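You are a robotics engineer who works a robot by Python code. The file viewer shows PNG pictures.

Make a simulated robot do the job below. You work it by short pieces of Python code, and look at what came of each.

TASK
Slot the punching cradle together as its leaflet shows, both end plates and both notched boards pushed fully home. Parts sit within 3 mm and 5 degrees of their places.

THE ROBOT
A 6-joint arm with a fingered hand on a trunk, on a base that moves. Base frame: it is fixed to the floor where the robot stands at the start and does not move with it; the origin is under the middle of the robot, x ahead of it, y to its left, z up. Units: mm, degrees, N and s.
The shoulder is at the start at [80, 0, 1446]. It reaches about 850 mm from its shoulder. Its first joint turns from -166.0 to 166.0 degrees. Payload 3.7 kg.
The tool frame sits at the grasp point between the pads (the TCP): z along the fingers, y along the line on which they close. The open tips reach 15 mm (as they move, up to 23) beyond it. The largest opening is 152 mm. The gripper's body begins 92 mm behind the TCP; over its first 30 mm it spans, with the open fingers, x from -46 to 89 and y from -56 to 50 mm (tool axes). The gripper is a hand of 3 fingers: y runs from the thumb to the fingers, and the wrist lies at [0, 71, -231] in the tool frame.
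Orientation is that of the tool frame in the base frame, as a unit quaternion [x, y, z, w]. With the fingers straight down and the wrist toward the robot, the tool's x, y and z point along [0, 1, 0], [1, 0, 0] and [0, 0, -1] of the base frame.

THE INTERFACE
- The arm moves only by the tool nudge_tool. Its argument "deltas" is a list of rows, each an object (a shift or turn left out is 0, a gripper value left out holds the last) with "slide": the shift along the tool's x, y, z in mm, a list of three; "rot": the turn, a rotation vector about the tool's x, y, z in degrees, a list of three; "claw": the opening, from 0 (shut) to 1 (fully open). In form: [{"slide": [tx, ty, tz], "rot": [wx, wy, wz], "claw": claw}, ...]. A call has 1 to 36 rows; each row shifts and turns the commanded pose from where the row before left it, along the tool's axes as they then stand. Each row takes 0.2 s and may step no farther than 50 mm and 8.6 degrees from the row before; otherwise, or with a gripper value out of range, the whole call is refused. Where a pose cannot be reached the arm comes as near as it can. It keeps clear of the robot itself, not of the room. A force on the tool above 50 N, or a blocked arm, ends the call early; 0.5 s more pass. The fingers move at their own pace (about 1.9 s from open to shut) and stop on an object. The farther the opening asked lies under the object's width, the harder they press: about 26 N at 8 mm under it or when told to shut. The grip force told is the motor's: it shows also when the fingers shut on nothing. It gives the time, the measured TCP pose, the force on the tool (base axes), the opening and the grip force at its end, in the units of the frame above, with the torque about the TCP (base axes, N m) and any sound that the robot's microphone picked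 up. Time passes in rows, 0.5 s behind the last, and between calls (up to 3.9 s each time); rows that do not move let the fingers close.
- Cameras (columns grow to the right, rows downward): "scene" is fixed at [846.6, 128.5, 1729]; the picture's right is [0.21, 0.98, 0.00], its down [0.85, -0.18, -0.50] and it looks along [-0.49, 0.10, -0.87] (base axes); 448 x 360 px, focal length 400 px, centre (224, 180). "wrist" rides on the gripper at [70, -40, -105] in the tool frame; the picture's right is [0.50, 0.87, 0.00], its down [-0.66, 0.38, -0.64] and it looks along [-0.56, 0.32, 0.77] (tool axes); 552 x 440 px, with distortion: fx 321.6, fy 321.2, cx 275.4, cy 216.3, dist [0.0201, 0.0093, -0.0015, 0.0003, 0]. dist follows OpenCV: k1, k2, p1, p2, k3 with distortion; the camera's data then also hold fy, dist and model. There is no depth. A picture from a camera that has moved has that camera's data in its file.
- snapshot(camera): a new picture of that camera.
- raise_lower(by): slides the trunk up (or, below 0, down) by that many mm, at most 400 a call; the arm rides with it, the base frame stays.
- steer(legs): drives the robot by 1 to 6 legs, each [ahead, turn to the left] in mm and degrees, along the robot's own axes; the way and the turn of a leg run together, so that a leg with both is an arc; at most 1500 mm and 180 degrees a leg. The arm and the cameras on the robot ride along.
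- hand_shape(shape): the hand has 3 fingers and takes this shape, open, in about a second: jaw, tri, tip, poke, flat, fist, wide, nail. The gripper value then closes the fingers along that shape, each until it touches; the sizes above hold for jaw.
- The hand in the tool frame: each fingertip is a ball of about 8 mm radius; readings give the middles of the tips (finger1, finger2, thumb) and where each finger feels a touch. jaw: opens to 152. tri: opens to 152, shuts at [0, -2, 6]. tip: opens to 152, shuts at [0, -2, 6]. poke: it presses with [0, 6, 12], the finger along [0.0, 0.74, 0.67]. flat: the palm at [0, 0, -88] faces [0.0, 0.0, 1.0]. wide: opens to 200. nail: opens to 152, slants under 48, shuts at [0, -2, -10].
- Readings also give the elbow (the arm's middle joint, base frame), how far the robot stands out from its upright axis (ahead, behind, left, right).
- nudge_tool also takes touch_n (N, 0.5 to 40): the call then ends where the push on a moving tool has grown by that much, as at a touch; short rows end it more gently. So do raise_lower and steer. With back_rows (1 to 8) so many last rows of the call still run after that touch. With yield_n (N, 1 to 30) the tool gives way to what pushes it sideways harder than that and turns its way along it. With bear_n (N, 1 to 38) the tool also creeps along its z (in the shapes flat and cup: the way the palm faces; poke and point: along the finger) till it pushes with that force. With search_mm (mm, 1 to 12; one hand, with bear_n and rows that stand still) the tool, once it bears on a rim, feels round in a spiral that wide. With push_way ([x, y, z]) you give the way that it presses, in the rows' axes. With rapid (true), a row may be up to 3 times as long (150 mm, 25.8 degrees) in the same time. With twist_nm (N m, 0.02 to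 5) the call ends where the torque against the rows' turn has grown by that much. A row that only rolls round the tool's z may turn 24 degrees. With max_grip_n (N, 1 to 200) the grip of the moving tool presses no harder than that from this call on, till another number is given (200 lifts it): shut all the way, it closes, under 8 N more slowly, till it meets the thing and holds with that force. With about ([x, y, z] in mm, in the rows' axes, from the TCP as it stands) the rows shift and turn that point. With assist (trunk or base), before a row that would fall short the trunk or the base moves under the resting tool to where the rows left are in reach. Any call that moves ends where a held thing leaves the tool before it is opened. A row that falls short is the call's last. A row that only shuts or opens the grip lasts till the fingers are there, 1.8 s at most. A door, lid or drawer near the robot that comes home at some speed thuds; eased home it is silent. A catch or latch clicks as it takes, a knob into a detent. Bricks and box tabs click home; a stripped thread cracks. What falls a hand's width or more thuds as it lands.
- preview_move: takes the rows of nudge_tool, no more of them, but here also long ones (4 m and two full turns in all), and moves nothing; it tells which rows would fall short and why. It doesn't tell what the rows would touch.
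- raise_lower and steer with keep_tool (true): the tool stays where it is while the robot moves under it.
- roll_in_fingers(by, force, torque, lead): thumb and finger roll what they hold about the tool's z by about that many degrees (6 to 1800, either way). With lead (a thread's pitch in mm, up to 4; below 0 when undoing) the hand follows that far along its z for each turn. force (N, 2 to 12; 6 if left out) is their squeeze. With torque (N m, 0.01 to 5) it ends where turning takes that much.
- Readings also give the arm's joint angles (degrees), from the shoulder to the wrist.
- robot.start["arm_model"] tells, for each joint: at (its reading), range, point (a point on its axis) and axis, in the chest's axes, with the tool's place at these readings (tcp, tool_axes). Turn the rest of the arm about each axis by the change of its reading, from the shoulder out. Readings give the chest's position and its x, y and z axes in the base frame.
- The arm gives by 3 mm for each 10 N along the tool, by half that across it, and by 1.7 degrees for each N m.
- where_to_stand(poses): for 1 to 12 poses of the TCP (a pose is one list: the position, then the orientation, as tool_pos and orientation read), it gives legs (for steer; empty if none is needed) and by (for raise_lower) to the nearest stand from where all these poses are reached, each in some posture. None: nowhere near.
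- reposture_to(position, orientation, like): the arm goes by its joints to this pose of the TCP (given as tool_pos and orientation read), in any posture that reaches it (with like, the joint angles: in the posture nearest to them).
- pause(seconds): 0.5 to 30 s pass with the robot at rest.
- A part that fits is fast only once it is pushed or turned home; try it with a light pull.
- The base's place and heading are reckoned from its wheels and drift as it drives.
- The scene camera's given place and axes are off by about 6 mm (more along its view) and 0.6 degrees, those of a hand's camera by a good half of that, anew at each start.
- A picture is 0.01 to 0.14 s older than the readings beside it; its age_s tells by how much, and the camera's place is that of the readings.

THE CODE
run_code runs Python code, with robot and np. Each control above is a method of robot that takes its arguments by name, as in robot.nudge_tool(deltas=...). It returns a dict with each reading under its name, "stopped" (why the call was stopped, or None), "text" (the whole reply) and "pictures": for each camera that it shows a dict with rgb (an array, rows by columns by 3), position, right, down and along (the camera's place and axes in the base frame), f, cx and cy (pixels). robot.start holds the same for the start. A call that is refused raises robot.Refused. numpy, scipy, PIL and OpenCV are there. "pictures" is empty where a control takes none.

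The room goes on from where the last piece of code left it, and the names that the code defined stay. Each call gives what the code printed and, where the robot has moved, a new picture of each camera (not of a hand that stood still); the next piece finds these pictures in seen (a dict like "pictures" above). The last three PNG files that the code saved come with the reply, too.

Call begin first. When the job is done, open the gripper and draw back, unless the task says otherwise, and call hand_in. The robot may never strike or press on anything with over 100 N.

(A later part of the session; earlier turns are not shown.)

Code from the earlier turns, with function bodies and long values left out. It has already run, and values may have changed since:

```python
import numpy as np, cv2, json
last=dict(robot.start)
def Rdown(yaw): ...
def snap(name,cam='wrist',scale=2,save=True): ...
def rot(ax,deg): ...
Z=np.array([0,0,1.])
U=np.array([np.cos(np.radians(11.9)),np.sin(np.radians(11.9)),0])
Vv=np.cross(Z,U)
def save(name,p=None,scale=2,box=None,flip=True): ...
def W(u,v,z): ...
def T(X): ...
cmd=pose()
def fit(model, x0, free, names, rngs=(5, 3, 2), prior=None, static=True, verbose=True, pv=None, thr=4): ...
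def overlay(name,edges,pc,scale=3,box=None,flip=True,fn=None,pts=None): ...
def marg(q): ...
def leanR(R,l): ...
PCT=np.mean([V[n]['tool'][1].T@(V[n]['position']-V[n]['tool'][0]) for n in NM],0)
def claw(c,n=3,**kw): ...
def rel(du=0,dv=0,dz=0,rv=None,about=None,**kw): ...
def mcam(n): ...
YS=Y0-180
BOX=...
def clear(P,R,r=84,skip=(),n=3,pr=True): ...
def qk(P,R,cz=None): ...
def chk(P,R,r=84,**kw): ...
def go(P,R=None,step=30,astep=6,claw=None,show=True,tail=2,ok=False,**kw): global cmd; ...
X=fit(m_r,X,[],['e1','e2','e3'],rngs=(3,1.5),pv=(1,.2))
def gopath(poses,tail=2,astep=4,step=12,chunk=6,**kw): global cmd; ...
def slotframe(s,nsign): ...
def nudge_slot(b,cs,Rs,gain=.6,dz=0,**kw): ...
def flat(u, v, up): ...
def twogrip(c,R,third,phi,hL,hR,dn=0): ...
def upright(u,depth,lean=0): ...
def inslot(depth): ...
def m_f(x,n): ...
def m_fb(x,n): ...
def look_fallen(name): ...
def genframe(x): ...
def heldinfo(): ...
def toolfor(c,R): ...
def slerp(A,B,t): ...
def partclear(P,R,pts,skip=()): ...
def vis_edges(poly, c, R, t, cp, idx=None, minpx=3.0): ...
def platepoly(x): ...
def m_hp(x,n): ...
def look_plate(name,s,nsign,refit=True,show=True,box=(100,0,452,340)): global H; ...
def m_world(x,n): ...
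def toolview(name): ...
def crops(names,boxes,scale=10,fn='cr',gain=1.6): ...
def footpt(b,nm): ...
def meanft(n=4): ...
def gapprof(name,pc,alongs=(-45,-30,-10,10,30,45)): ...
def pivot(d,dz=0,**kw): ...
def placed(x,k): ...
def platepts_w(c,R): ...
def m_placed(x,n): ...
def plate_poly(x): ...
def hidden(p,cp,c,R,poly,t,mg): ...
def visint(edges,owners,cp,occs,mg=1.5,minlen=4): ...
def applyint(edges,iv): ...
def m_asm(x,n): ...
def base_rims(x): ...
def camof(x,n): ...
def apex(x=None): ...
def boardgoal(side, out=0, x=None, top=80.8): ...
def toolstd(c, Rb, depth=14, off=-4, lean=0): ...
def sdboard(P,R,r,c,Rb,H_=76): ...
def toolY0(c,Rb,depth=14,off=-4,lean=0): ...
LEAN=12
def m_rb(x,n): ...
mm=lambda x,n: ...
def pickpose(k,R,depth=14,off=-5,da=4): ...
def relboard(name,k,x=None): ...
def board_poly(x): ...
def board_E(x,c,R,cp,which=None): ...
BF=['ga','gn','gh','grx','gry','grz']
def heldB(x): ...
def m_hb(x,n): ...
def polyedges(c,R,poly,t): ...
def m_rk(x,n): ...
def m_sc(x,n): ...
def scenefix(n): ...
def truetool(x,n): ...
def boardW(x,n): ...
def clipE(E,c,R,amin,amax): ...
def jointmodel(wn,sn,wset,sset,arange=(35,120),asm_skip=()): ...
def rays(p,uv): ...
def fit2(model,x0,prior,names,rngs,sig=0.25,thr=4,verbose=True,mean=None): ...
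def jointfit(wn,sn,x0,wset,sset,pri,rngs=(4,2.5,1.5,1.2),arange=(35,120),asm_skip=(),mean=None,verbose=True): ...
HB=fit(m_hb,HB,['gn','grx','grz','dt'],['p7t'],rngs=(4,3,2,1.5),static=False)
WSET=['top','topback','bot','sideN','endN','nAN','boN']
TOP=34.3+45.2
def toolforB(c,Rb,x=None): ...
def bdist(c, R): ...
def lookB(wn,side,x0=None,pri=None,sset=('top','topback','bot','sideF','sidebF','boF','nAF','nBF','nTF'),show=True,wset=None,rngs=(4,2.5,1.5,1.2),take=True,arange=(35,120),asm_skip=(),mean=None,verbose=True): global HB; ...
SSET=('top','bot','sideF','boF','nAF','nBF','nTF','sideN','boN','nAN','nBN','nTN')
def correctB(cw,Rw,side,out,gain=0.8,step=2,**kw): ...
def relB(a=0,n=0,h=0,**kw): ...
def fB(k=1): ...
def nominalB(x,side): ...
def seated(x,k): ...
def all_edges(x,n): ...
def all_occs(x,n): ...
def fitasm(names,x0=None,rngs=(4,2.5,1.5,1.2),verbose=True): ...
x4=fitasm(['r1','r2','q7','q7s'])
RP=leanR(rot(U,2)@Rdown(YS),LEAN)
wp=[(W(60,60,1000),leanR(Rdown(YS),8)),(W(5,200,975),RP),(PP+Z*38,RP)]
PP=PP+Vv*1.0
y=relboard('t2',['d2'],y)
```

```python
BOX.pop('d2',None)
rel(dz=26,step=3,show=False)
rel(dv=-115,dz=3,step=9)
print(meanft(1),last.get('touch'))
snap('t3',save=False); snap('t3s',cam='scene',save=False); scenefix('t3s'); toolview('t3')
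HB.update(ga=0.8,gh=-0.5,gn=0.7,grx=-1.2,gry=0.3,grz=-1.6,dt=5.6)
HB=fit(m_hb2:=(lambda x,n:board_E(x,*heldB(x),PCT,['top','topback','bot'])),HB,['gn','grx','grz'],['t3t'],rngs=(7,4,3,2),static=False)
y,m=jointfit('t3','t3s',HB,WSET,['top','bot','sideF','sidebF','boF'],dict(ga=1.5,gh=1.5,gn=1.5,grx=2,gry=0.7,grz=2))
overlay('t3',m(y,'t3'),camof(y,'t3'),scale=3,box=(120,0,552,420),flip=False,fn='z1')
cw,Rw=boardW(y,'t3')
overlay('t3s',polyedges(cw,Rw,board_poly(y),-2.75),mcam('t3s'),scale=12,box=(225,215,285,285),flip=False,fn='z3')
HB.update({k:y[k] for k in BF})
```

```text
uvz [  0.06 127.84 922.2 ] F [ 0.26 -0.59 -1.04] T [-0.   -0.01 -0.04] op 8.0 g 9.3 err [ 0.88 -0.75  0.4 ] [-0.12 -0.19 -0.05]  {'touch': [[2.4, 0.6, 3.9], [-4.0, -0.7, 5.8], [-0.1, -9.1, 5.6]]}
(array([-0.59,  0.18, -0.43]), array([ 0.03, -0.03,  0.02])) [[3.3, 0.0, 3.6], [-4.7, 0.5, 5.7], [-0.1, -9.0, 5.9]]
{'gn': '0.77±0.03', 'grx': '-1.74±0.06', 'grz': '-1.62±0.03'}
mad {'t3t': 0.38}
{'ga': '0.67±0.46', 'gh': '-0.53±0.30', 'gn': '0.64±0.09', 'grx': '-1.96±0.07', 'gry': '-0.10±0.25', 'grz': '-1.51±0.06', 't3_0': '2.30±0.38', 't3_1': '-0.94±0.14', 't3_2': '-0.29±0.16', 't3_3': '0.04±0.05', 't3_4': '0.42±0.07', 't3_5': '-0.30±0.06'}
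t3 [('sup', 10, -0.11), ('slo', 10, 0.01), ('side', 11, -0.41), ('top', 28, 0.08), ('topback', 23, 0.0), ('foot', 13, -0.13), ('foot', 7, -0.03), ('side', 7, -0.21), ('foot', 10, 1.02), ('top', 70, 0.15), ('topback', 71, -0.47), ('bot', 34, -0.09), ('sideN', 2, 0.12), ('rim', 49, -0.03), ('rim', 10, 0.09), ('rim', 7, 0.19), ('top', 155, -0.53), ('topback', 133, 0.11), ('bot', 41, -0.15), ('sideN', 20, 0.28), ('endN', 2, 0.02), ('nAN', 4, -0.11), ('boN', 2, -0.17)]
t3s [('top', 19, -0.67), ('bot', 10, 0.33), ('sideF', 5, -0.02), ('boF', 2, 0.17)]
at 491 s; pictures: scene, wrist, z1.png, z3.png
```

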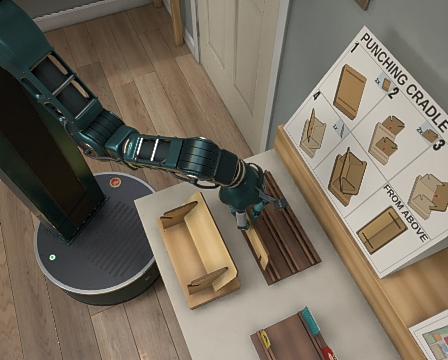

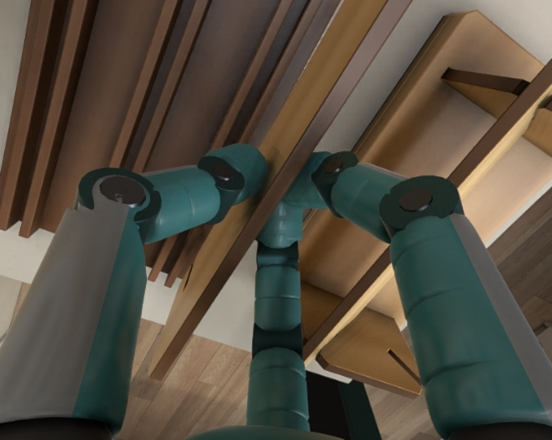

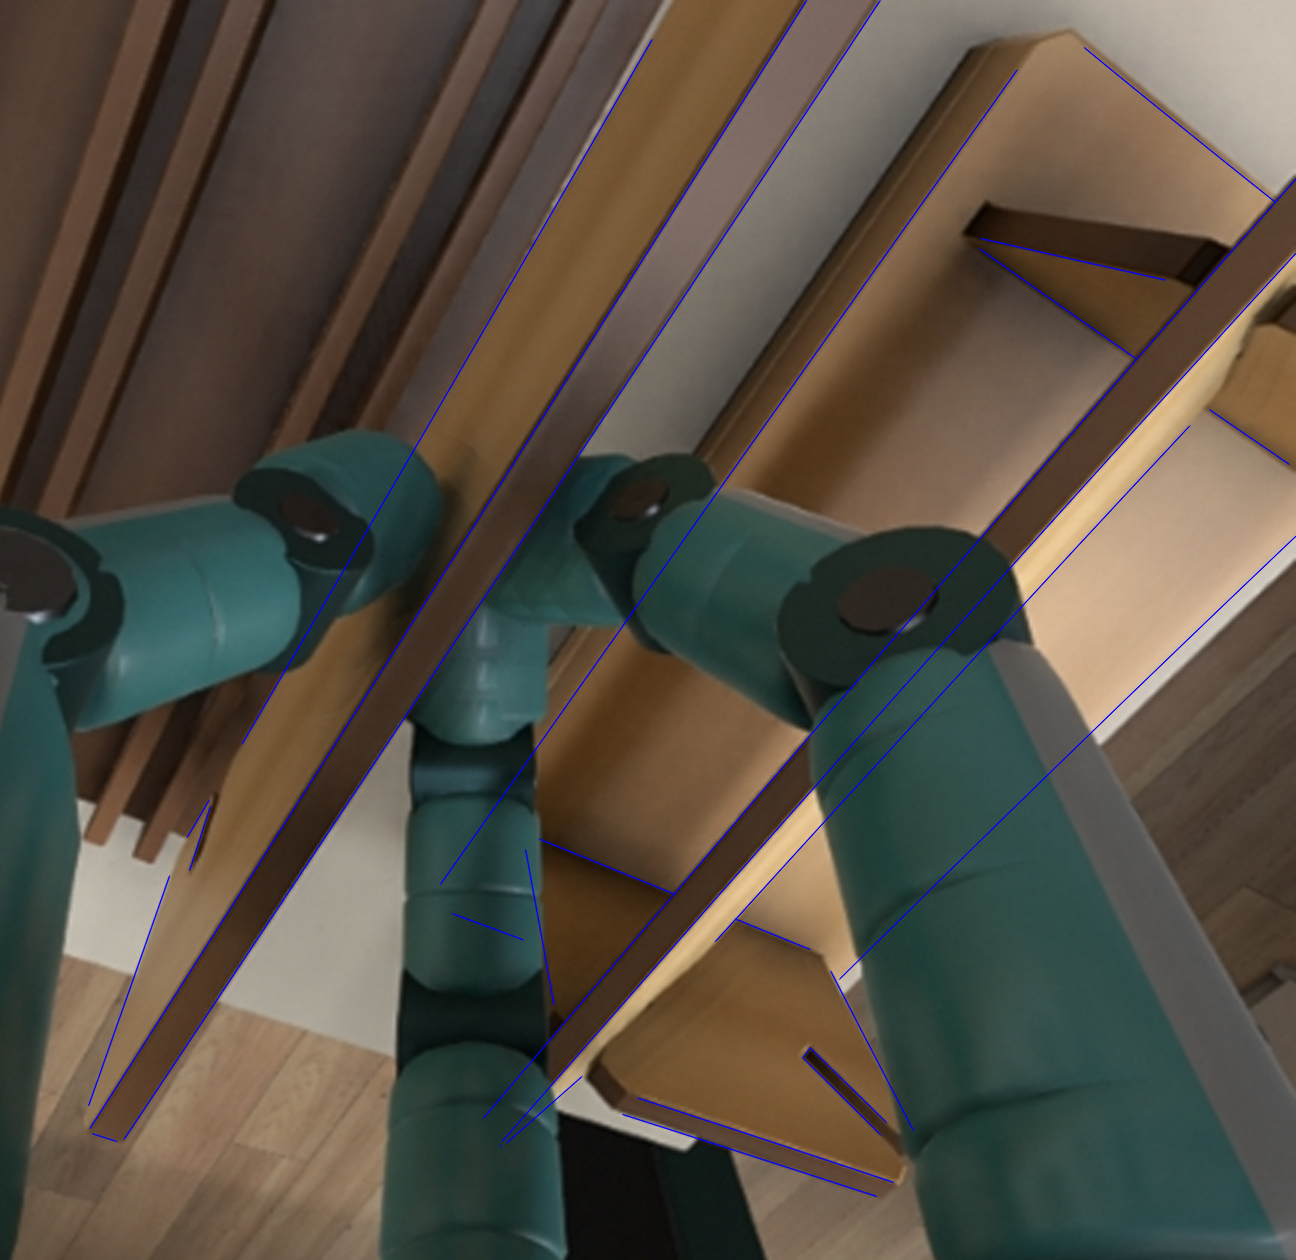

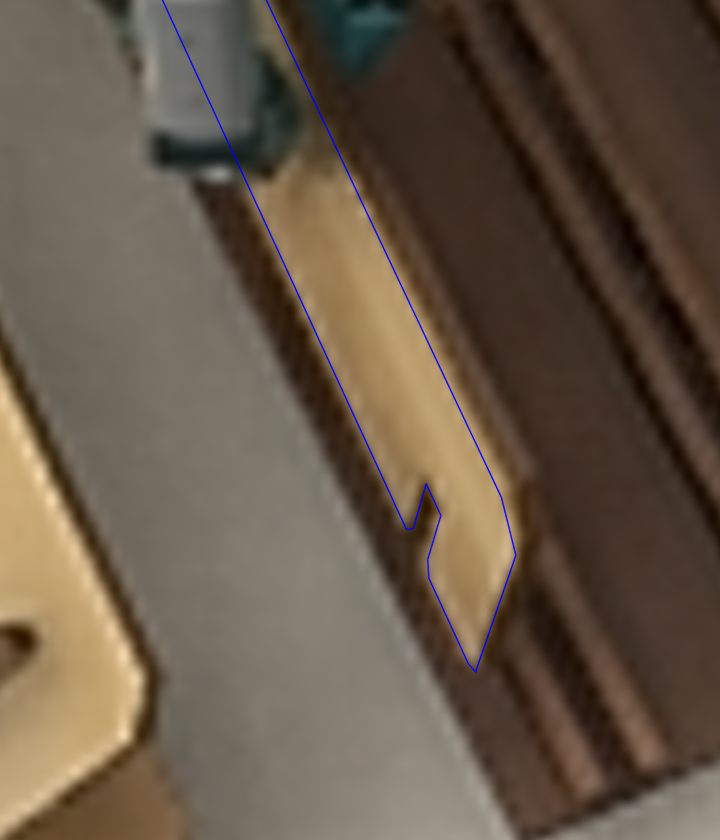

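```python
ch,Rh=heldB(HB)
cg2,Rg2=boardgoal(-1,74,top=TOP)
c0,R0=cmd[0]+cmd[1]@ch,cmd[1]@Rh
B0=c0-R0[:,2]*74.6; B3=cg2-Rg2[:,2]*74.6
print(T(B0),T(B3))
keys=[(B0,0),(B0+Z*(941-B0[2]),0),(W(-3,45,940),0.1),(W(-3,-28,936),0.8),(B3,1)]
ps=[]
for (Ba,ta),(Bb,tb) in zip(keys[:-1],keys[1:]):
    n=int(max(np.ceil(np.linalg.norm(Bb-Ba)/8),np.ceil((tb-ta)*45/2.5)))
    for i in range(1,n+1):
        s=i/n; Rb=slerp(R0,Rg2,ta+(tb-ta)*s); B=Ba+(Bb-Ba)*s
        ps.append(toolforB(B+Rb[:,2]*74.6,Rb))
print(len(ps))
print([round(bdist(P+R@ch,R@Rh)) for P,R in ps])
print([round(T(P+R@ch-(R@Rh)[:,2]*74.6)[2]) for P,R in ps])
print([round(marg(qk(P,R))) for P,R in ps])
print([round(clear(P,R,r=12,pr=False)) for P,R in ps])
print([round(np.linalg.norm(b[0]-a[0])) for a,b in zip(ps[:-1],ps[1:])])
for out in (74,40,0): chk(*toolforB(*boardgoal(-1,out,top=TOP)),r=12)
```

```text
[ -1.07 130.76 861.79] [ -3.15 -48.53 915.67]
38
[67, 67, 67, 67, 67, 68, 70, 72, 75, 79, 73, 66, 60, 55, 50, 44, 38, 33, 29, 26, 26, 25, 25, 24, 24, 23, 23, 23, 22, 22, 21, 21, 21, 21, 17, 15, 15, 15]
[870, 878, 886, 893, 901, 909, 917, 925, 933, 941, 941, 941, 941, 941, 941, 940, 940, 940, 940, 940, 940, 940, 939, 939, 939, 938, 938, 938, 938, 937, 937, 937, 936, 936, 931, 926, 921, 916]
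[29, 28, 27, 26, 24, 23, 22, 21, 20, 18, 18, 17, 17, 16, 15, 15, 14, 14, 13, 13, 12, 13, 14, 15, 16, 17, 18, 19, 19, 20, 20, 20, 20, 20, 19, 19, 18, 17]
[35, 38, 42, 47, 53, 59, 65, 71, 77, 83, 79, 74, 71, 68, 66, 65, 65, 65, 64, 64, 64, 63, 62, 61, 60, 60, 61, 63, 65, 68, 72, 76, 79, 80, 79, 78, 79, 80]
[8, 8, 8, 8, 8, 8, 8, 8, 8, 8, 8, 8, 8, 8, 8, 8, 8, 8, 8, 8, 8, 8, 8, 8, 8, 8, 8, 8, 8, 8, 8, 8, 8, 10, 10, 10, 10]
q [ 52.  13.   0.  94.  92. -98.  98.] m 17 clear [(80.3, 'pn', 'f2'), (83.5, 'pf', 'f1'), (92.2, 'b1', 'th')]
q [ 48.  11.   0.  91.  91. -94.  93.] m 21 clear [(58.7, 'pn', 'f2'), (61.6, 'b1', 'th'), (63.6, 'pf', 'f1')]
q [ 44.  10.   0.  86.  90. -90.  87.] m 25 clear [(30.2, 'b1', 'th'), (39.2, 'base', 'f2'), (41.3, 'pn', 'f2')]
at 491 s; pictures: none, as the robot has not moved
```

```python
gopath(ps,astep=3.2,step=11,chunk=13)
print(meanft(1),last.get('touch'))
HB['grx']-=0.8
snap('u1',save=False); snap('u1s',cam='scene',save=False); scenefix('u1s'); toolview('u1')
HB=fit(m_hb2,HB,['gn','grx','grz'],['u1t'],rngs=(7,4,3,2),static=False)
y,cw,Rw=lookB('u1',-1,sset=('bot','sideF','boF','top'),take=False,arange=(35,120))
save('u1s',scale=8,box=(130,180,270,325),flip=False)
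```

```text
[  -2.  104. 1000.] J [  2.  32.   0. 104.  29. -98. 133.] op 8.0 g 8.9 e 3.6 [[3.5, 0.3, 3.2], [-4.4, 0.4, 5.1], [0.1, -8.8, 6.0]]
[ -3.  -3. 996.] J [ 25.  19.   0. 116.  55. -98. 125.] op 7.4 g 9.0 e 2.3 [None, [-2.8, 0.0, 5.0], [0.1, -9.1, 5.9]]
[ -3. -95. 955.] J [ 52.  12.   0.  95.  92. -98.  98.] op 7.7 g 8.8 e 2.4 [None, [-2.9, 0.5, 4.5], [1.2, -8.3, 6.2]]
(array([ 0.09,  0.13, -0.08]), array([ 0.02, -0.  ,  0.01])) [None, [-2.8, -0.2, 4.8], [0.7, -9.1, 5.7]]
{'gn': '0.94±0.02', 'grx': '-3.28±0.04', 'grz': '-1.40±0.03'}
mad {'u1t': 0.33}
{'ga': '0.35±0.33', 'gh': '-0.62±0.23', 'gn': '1.01±0.07', 'grx': '-3.30±0.06', 'gry': '0.18±0.16', 'grz': '-1.51±0.04', 'u1_0': '-1.12±0.49', 'u1_1': '0.79±0.39', 'u1_2': '-0.27±0.36', 'u1_3': '-0.06±0.11', 'u1_4': '-0.02±0.10', 'u1_5': '-0.13±0.08'}
u1 [('sup', 3, 0.34), ('slo', 2, -0.2), ('sbot', 1, -0.21), ('side', 1, 0.07), ('top', 1, 0.29), ('topback', 3, -0.13), ('sbot', 1, -0.52), ('side', 2, -0.06), ('foot', 3, -0.56), ('foot', 2, 0.92), ('top', 64, -0.08), ('bot', 42, 0.34), ('rim', 32, -0.18), ('rim', 2, 0.03), ('top', 167, -0.02), ('topback', 110, 0.65), ('bot', 56, 0.05), ('sideN', 25, -0.03), ('endN', 1, 0.13), ('nAN', 5, -0.13), ('boN', 1, -0.11)]
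u1s [('top', 19, -0.03), ('bot', 11, 0.13), ('sideF', 8, -0.11), ('boF', 3, -0.1)]
near notch top (a,n,out) [-2.5  -0.49 72.4 ]  bottom [-2.51 -1.22 72.41]
far notch top (a,n,out) [-2.5  -0.23 72.33]  bottom [-2.51 -0.96 72.34]
angles (about a,n,h) [-1.42  0.02  0.09]
at 501 s; pictures: scene, wrist, z1.png, z2.png, u1s.png
```

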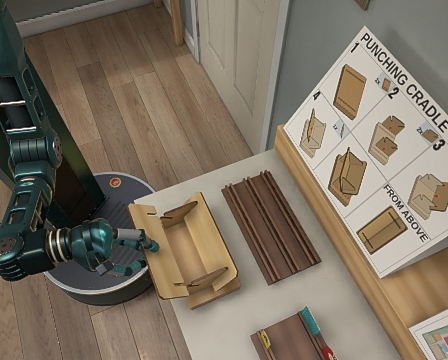

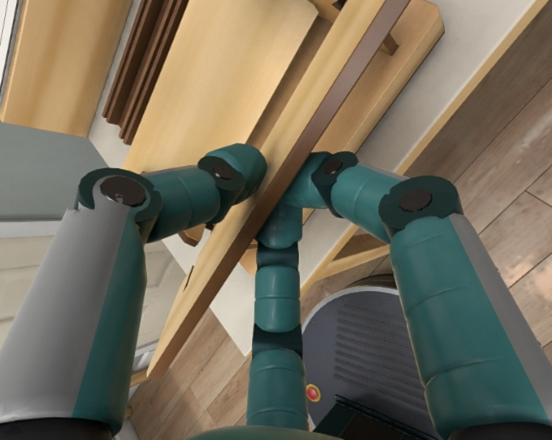

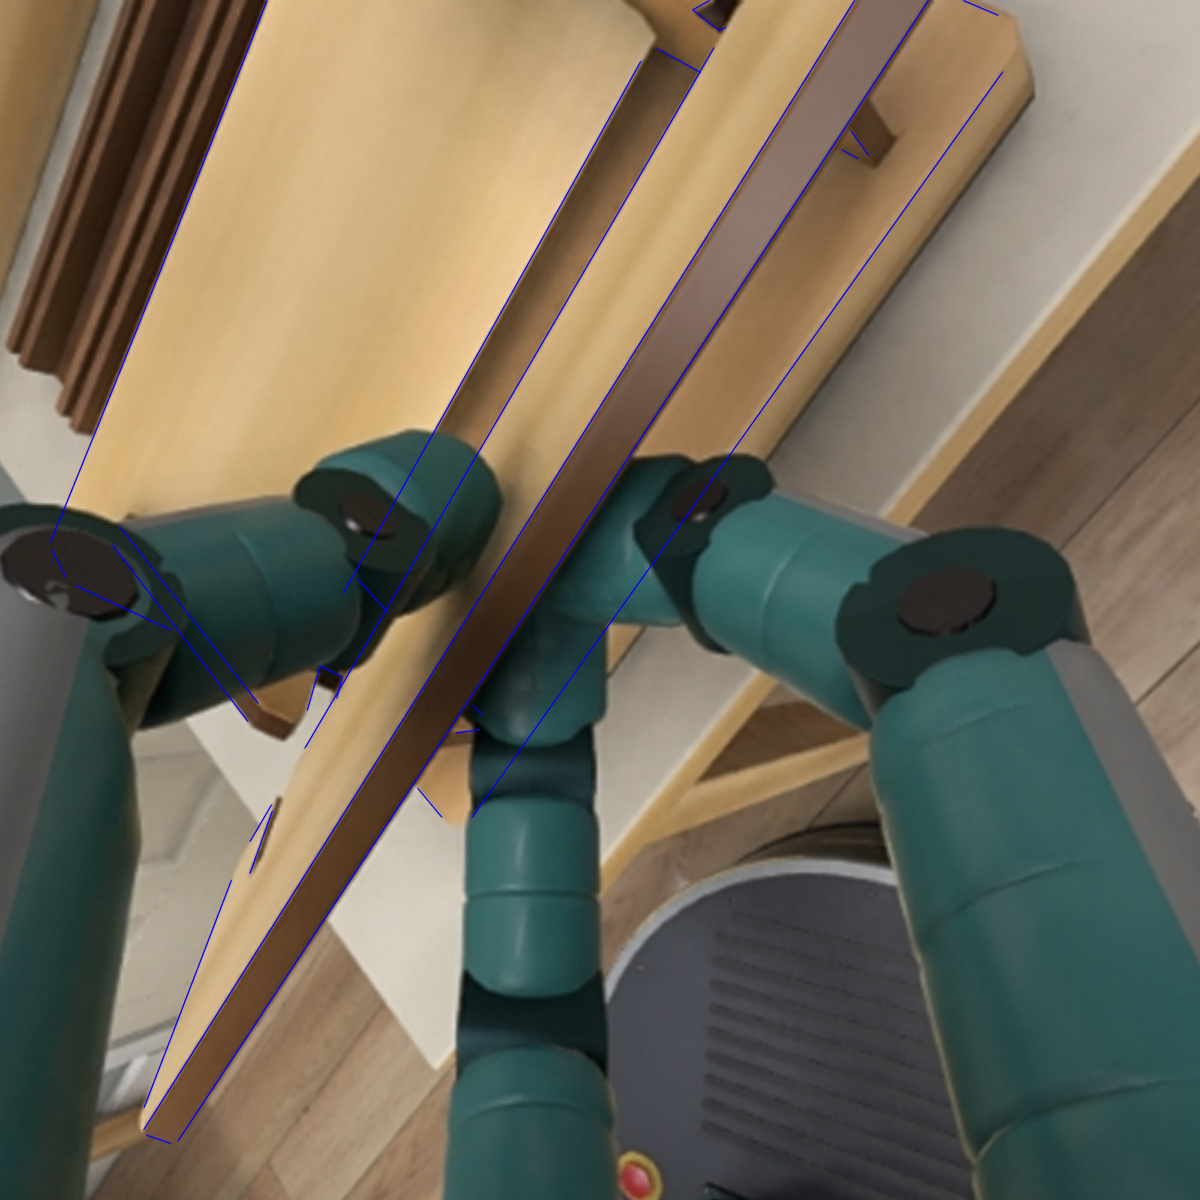

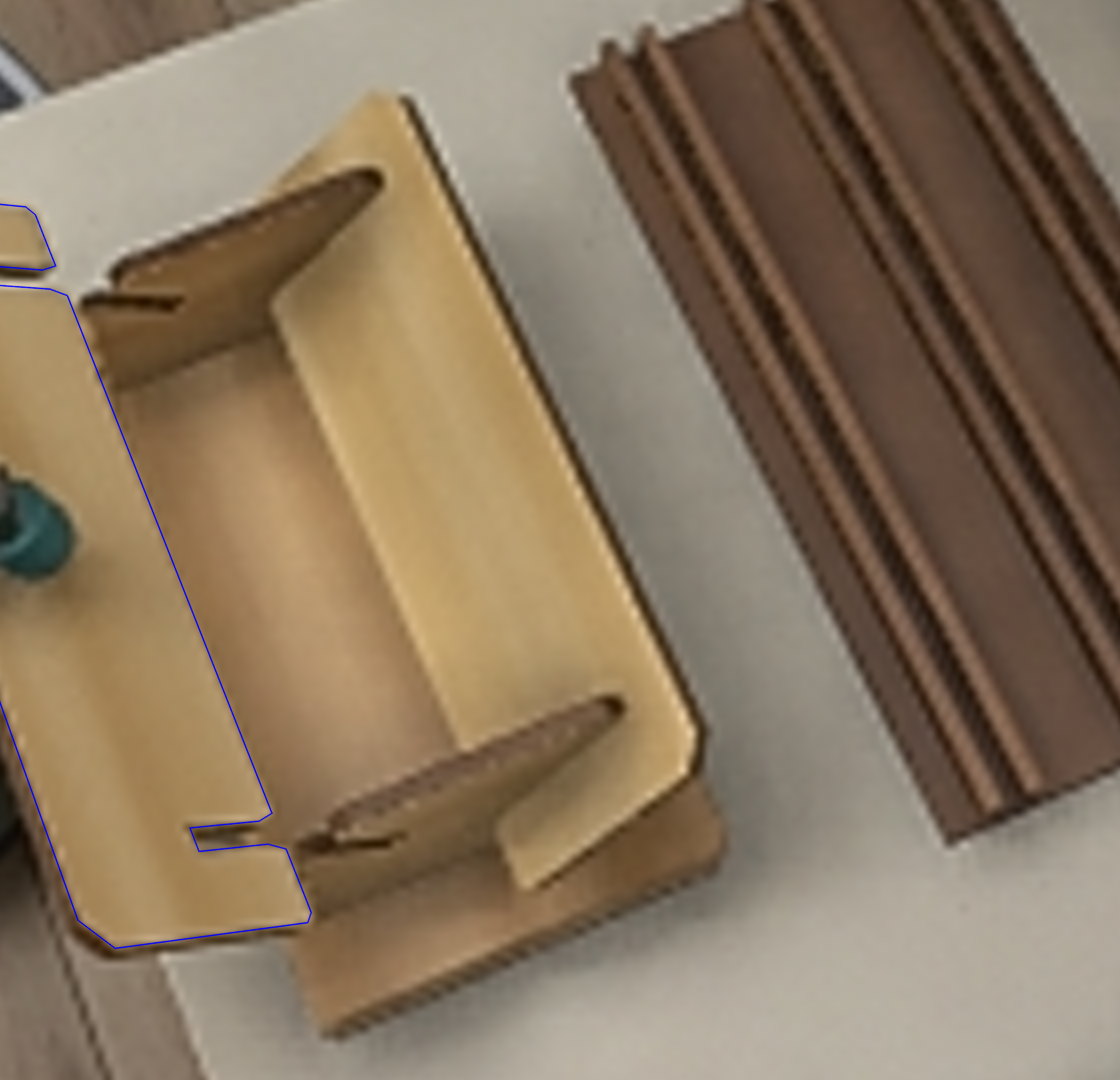

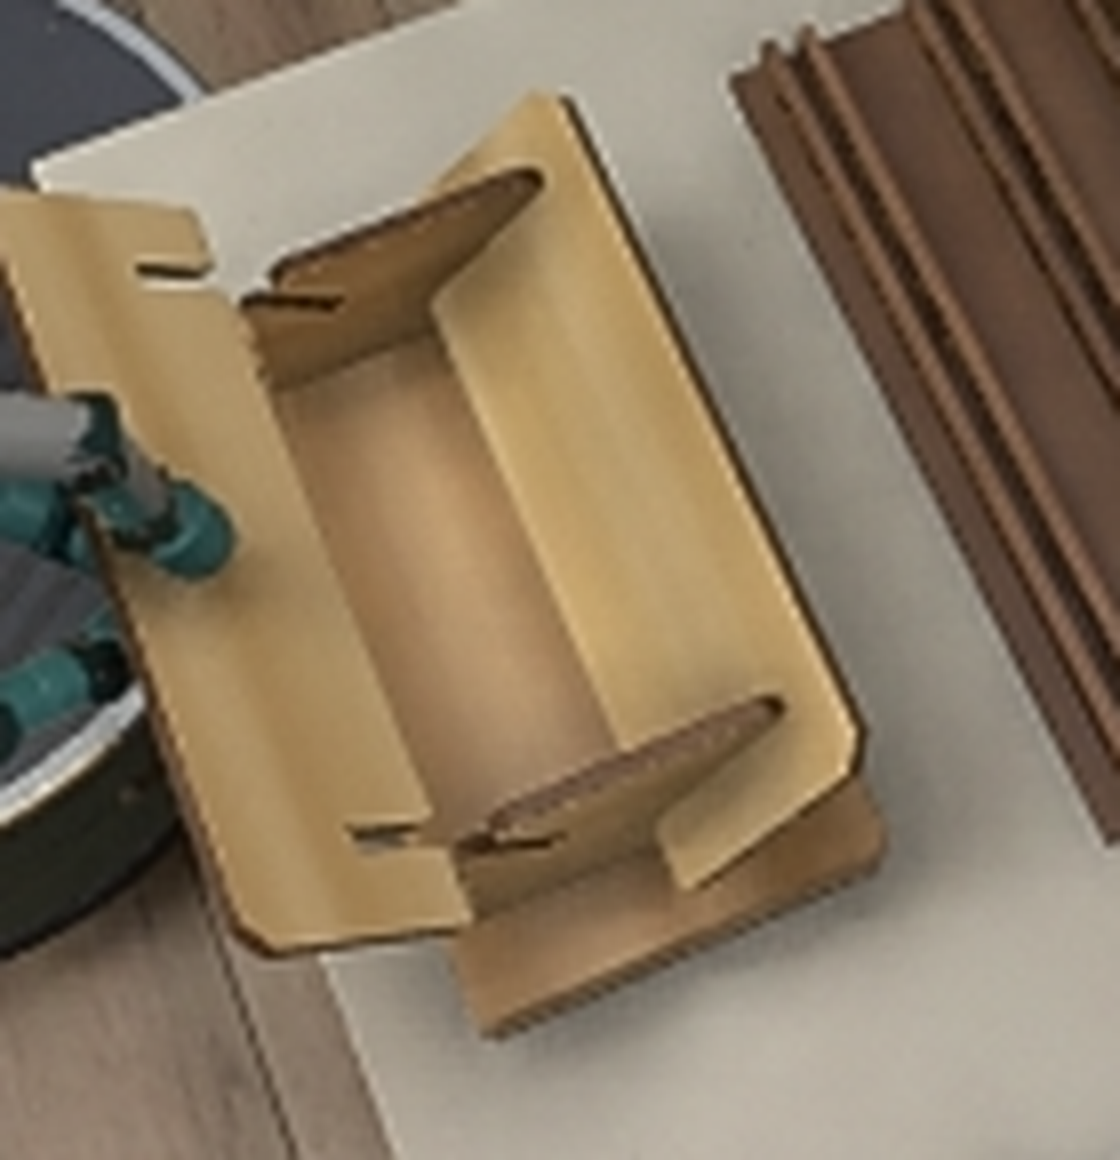

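```python
y,cw,Rw=lookB('u1',-1,x0=y,sset=SSET,take=False,show=False,arange=(-120,120),mean=HB,rngs=(2,1.5,1.2),verbose=False)
HB.update({k:y[k] for k in BF})
correctB(cw,Rw,-1,62.5,gain=0.9,touch_n=2)
y,cw,Rw=lookB('u2',-1,sset=SSET,arange=(-120,120),show=False)
def showB(wn,y):
    cw,Rw=boardW(y,wn); sn=wn+'s'
    sg=np.sign((mcam(sn)['position']-cw)@Rw[:,1])
    overlay(sn,polyedges(cw,Rw,board_poly(y),sg*2.8),mcam(sn),scale=8,box=(125,180,255,320),flip=False,fn='z2')
    save(wn,scale=6,box=(140,190,280,390),flip=False)
showB('u2',y)
```

```text
near notch top (a,n,out) [-2.64 -0.37 72.29]  bottom [-2.61 -1.12 72.3 ]
far notch top (a,n,out) [-2.64 -0.17 72.44]  bottom [-2.61 -0.92 72.45]
angles (about a,n,h) [-1.46 -0.05  0.07]
uvz [ -0.1  -88.67 946.2 ] F [-0.13  0.12 -0.93] T [-0.02 -0.01  0.02] op 7.7 g 9.1 err [ 1.44 -0.06  0.91] [ 0.21  0.11 -0.06]  {'touch': [None, [-3.4, -0.6, 6.2], [-0.9, -8.6, 5.8]]}
{'ga': '0.05±0.25', 'gh': '-0.16±0.20', 'gn': '1.10±0.06', 'grx': '-3.34±0.06', 'gry': '0.28±0.14', 'grz': '-1.51±0.04', 'u2_0': '-1.20±0.37', 'u2_1': '0.76±0.33', 'u2_2': '-0.04±0.29', 'u2_3': '-0.29±0.09', 'u2_4': '-0.07±0.08', 'u2_5': '-0.05±0.06'}
u2 [('sup', 3, 0.5), ('sbot', 2, 0.08), ('side', 3, -0.12), ('top', 4, 0.17), ('topback', 6, -0.21), ('sup', 1, 0.85), ('sbot', 2, -0.45), ('side', 4, -0.09), ('foot', 2, -0.63), ('foot', 3, 0.83), ('top', 64, -0.08), ('bot', 39, 0.38), ('sideN', 1, 0.15), ('chN', 1, 0.84), ('rim', 11, -0.07), ('rim', 1, 0.29), ('rim', 4, 0.05), ('top', 168, -0.11), ('topback', 116, 0.46), ('bot', 54, 0.04), ('sideN', 24, 0.12), ('endN', 1, -0.11), ('nAN', 5, -0.06), ('boN', 1, 0.59)]
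u2s [('top', 41, -0.05), ('bot', 42, 0.09), ('sideN', 12, 0.02), ('nAN', 1, -0.3), ('nBN', 4, -0.83), ('nTN', 2, -0.1), ('boN', 2, 0.21), ('sideF', 10, -0.01), ('nAF', 4, 0.17), ('nBF', 4, 0.15), ('nTF', 2, 0.1), ('boF', 3, -0.06)]
near notch top (a,n,out) [ 0.17 -0.03 63.41]  bottom [ 0.09 -0.29 63.41]
far notch top (a,n,out) [ 0.17 -0.19 62.93]  bottom [ 0.09 -0.44 62.93]
angles (about a,n,h) [-0.49  0.16 -0.05]
at 503 s; pictures: scene, wrist, z2.png, u2.png
```

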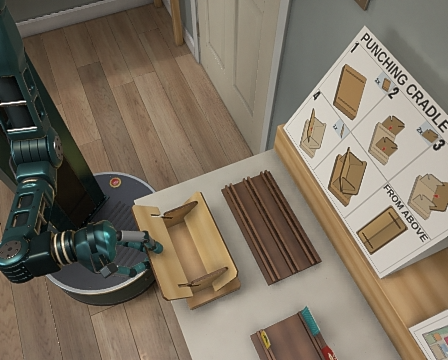

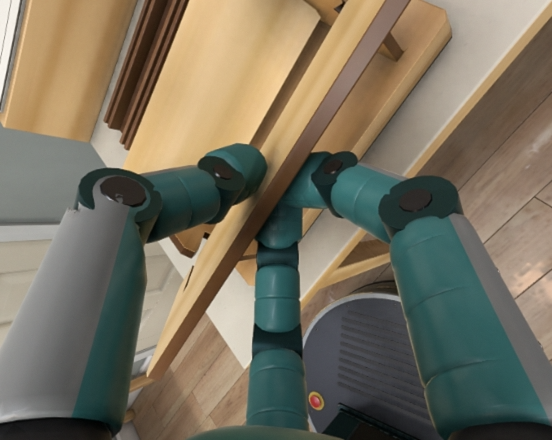

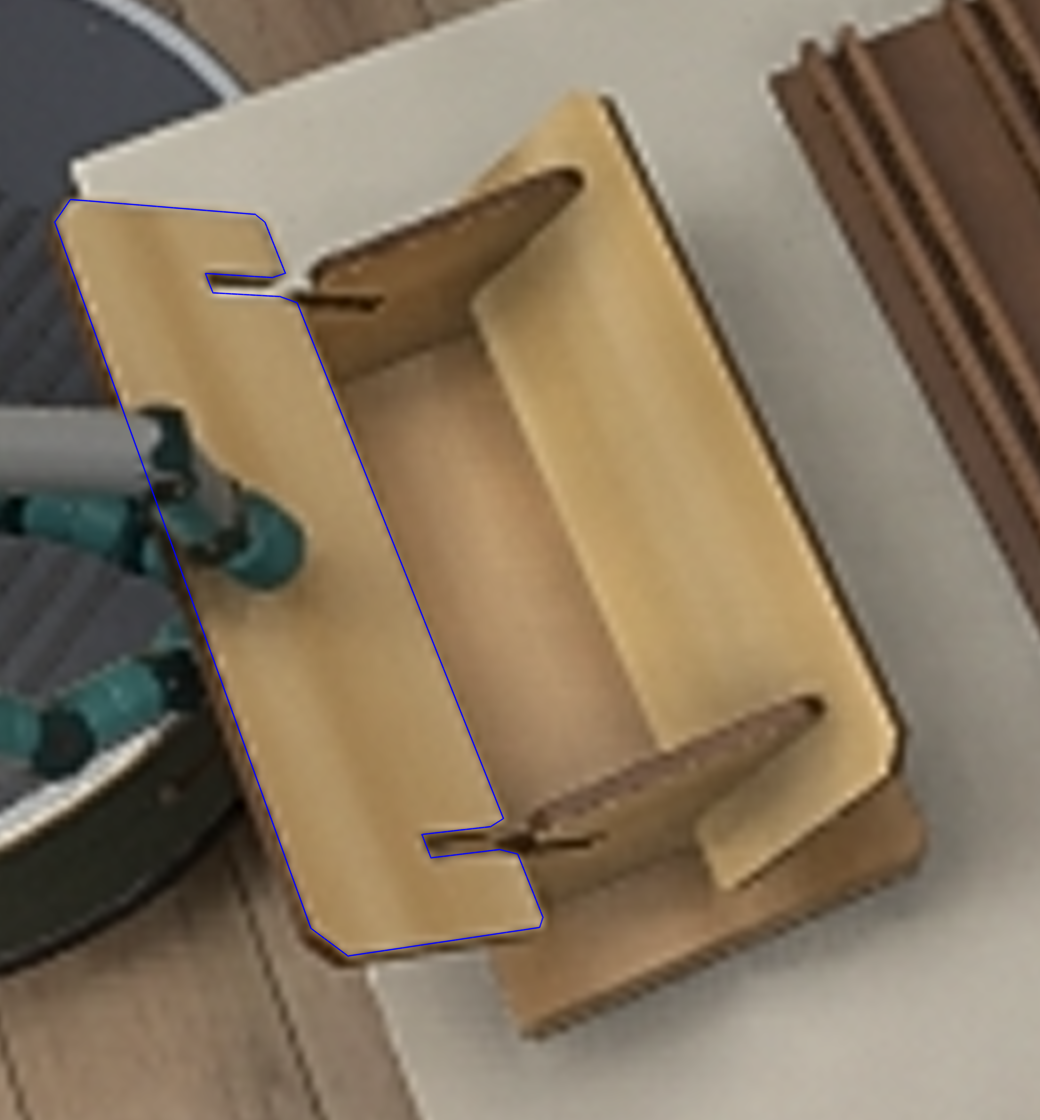

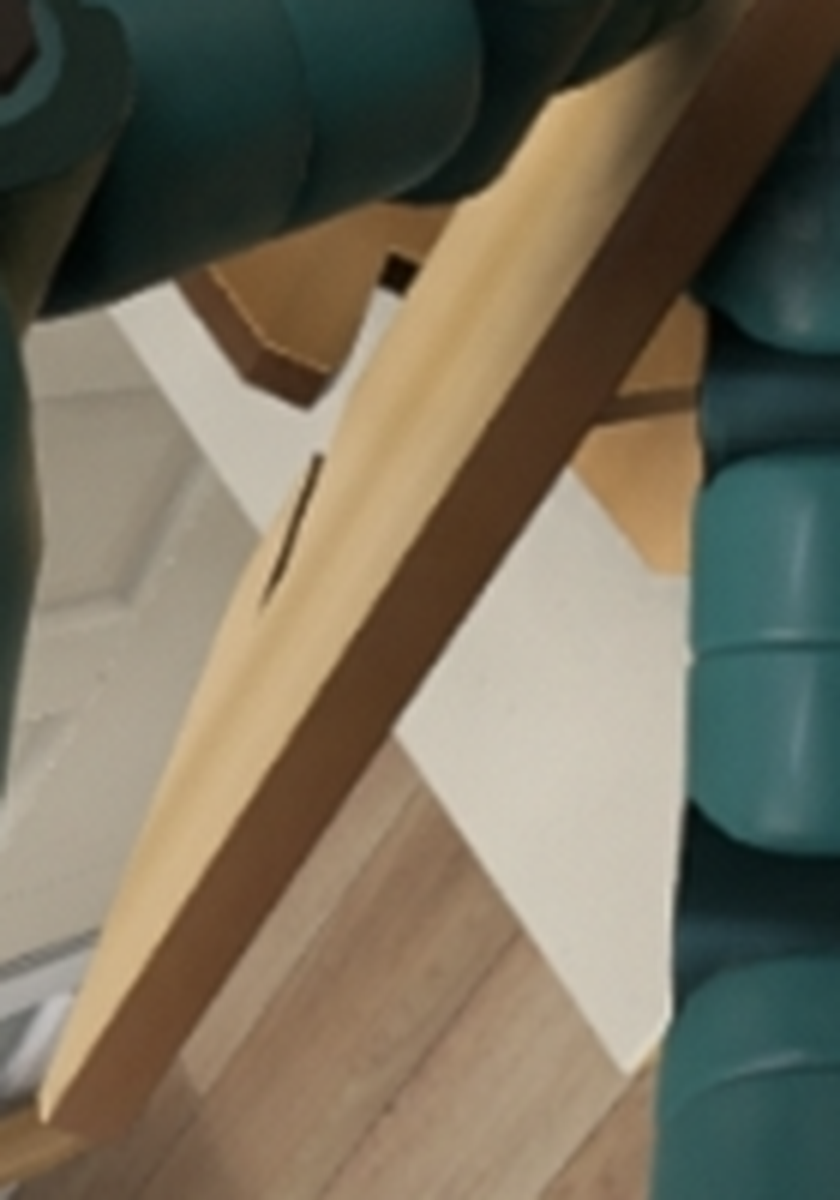

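```python
HB.update({k:y[k] for k in BF})
cg,Rg=boardgoal(-1,0,top=TOP)
correctB(cw,Rw,-1,36,gain=0.3,touch_n=2)
fB()
y,cw,Rw=lookB('u3',-1,sset=SSET,arange=(-120,120),show=False,verbose=False); print([round(float(y[k]),2) for k in BF])
showB('u3',y)
```

```text
uvz [ -0.09 -69.14 926.6 ] F [ 0.03 -0.32 -1.09] T [-0.02  0.03 -0.04] op 7.7 g 9.4 err [ 1.44 -0.4   1.25] [-0.12  0.27 -0.07]  {'touch': [None, [-3.1, -0.3, 5.1], [0.0, -9.0, 6.3]]}
F(a,n,h) [-0.3  -0.2  -0.15] T [-0.04  0.01 -0.06] tcp(a,n,h) [ 3.12 -6.85 21.69] cmd [ 4.57 -6.25 22.86] [None, [-2.8, -0.2, 4.5], [0.3, -9.0, 5.7]]
near notch top (a,n,out) [ 0.33 -0.68 37.9 ]  bottom [ 0.07 -0.71 37.9 ]
far notch top (a,n,out) [ 0.33 -0.37 36.4 ]  bottom [ 0.07 -0.41 36.4 ]
angles (about a,n,h) [-0.07  0.51  0.1 ]
[0.37, 1.3, 0.59, -3.34, 0.59, -1.77]
at 507 s; pictures: scene, wrist, z2.png, u3.png
```

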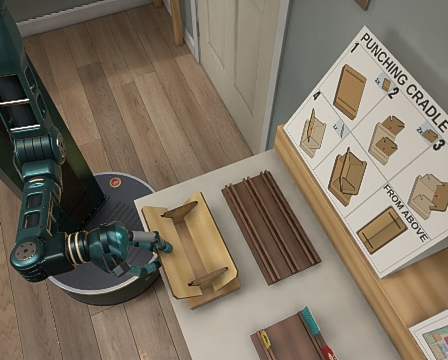

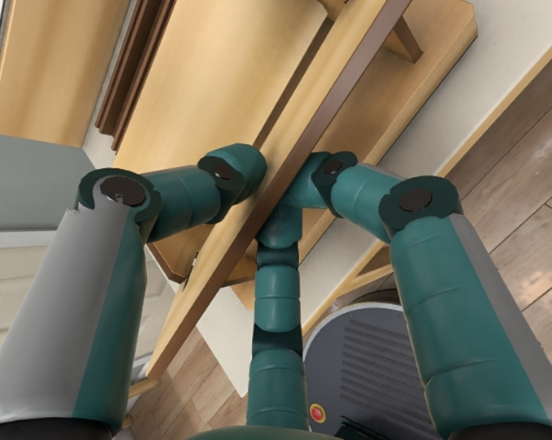

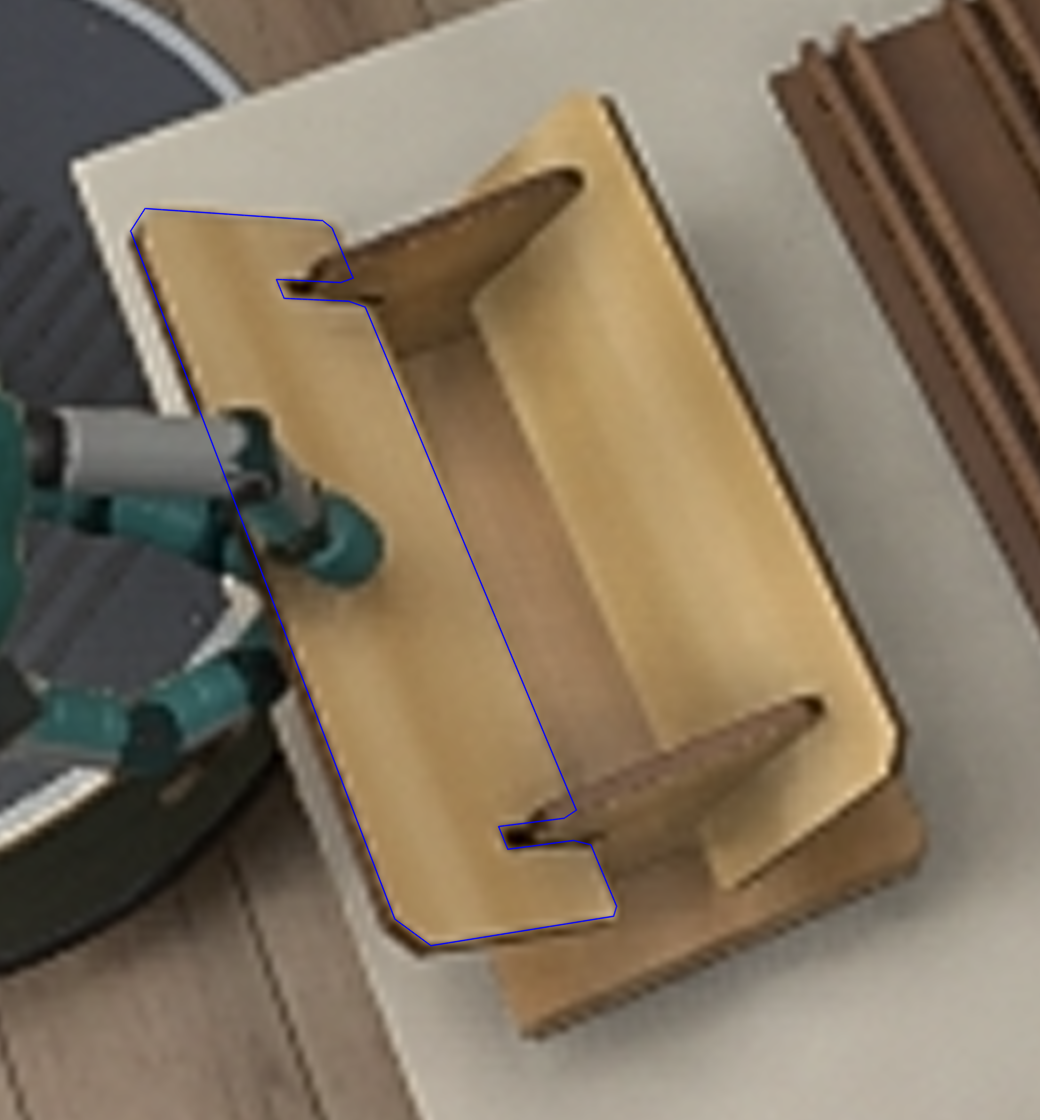

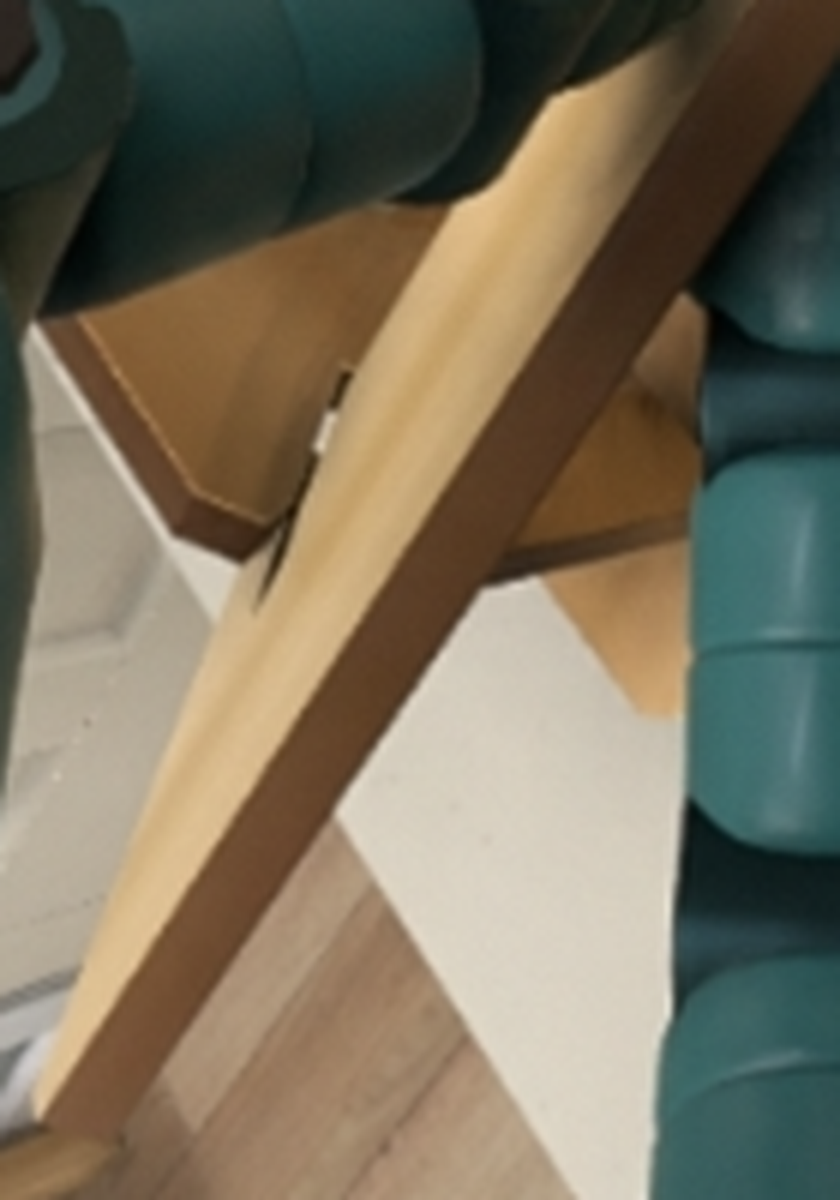

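```python
relB(h=-19,n=0.1,step=1.3,touch_n=3,ok=True); fB()
y,cw,Rw=lookB('u4',-1,x0=y,sset=SSET,arange=(-120,120),show=False,verbose=False); print([round(float(y[k]),2) for k in BF])
showB('u4',y)
```

```text
uvz [ -0.58 -55.15 913.8 ] F [ 0.05  0.07 -0.53] T [-0.   -0.02 -0.01] op 7.7 g 8.9 err [ 1.98 -0.89  0.69] [-0.01  0.35 -0.01]  {'touch': [None, [-3.2, 0.2, 5.5], [-0.5, -9.8, 6.3]]}
F(a,n,h) [-0.23  0.44 -0.3 ] T [-0.03 -0.03 -0.03] tcp(a,n,h) [ 2.6  -6.01  2.61] cmd [ 4.57 -6.15  3.86] [None, [-3.5, -0.7, 6.3], [-0.7, -9.2, 5.5]]
near notch top (a,n,out) [ 0.06 -0.08 18.65]  bottom [ 0.02 -0.12 18.65]
far notch top (a,n,out) [ 0.06 -0.25 18.41]  bottom [ 0.02 -0.28 18.41]
angles (about a,n,h) [-0.07  0.08 -0.06]
[0.81, 1.19, 0.22, -3.07, 0.59, -1.8]
at 511 s; pictures: scene, wrist, z2.png, u4.png
```

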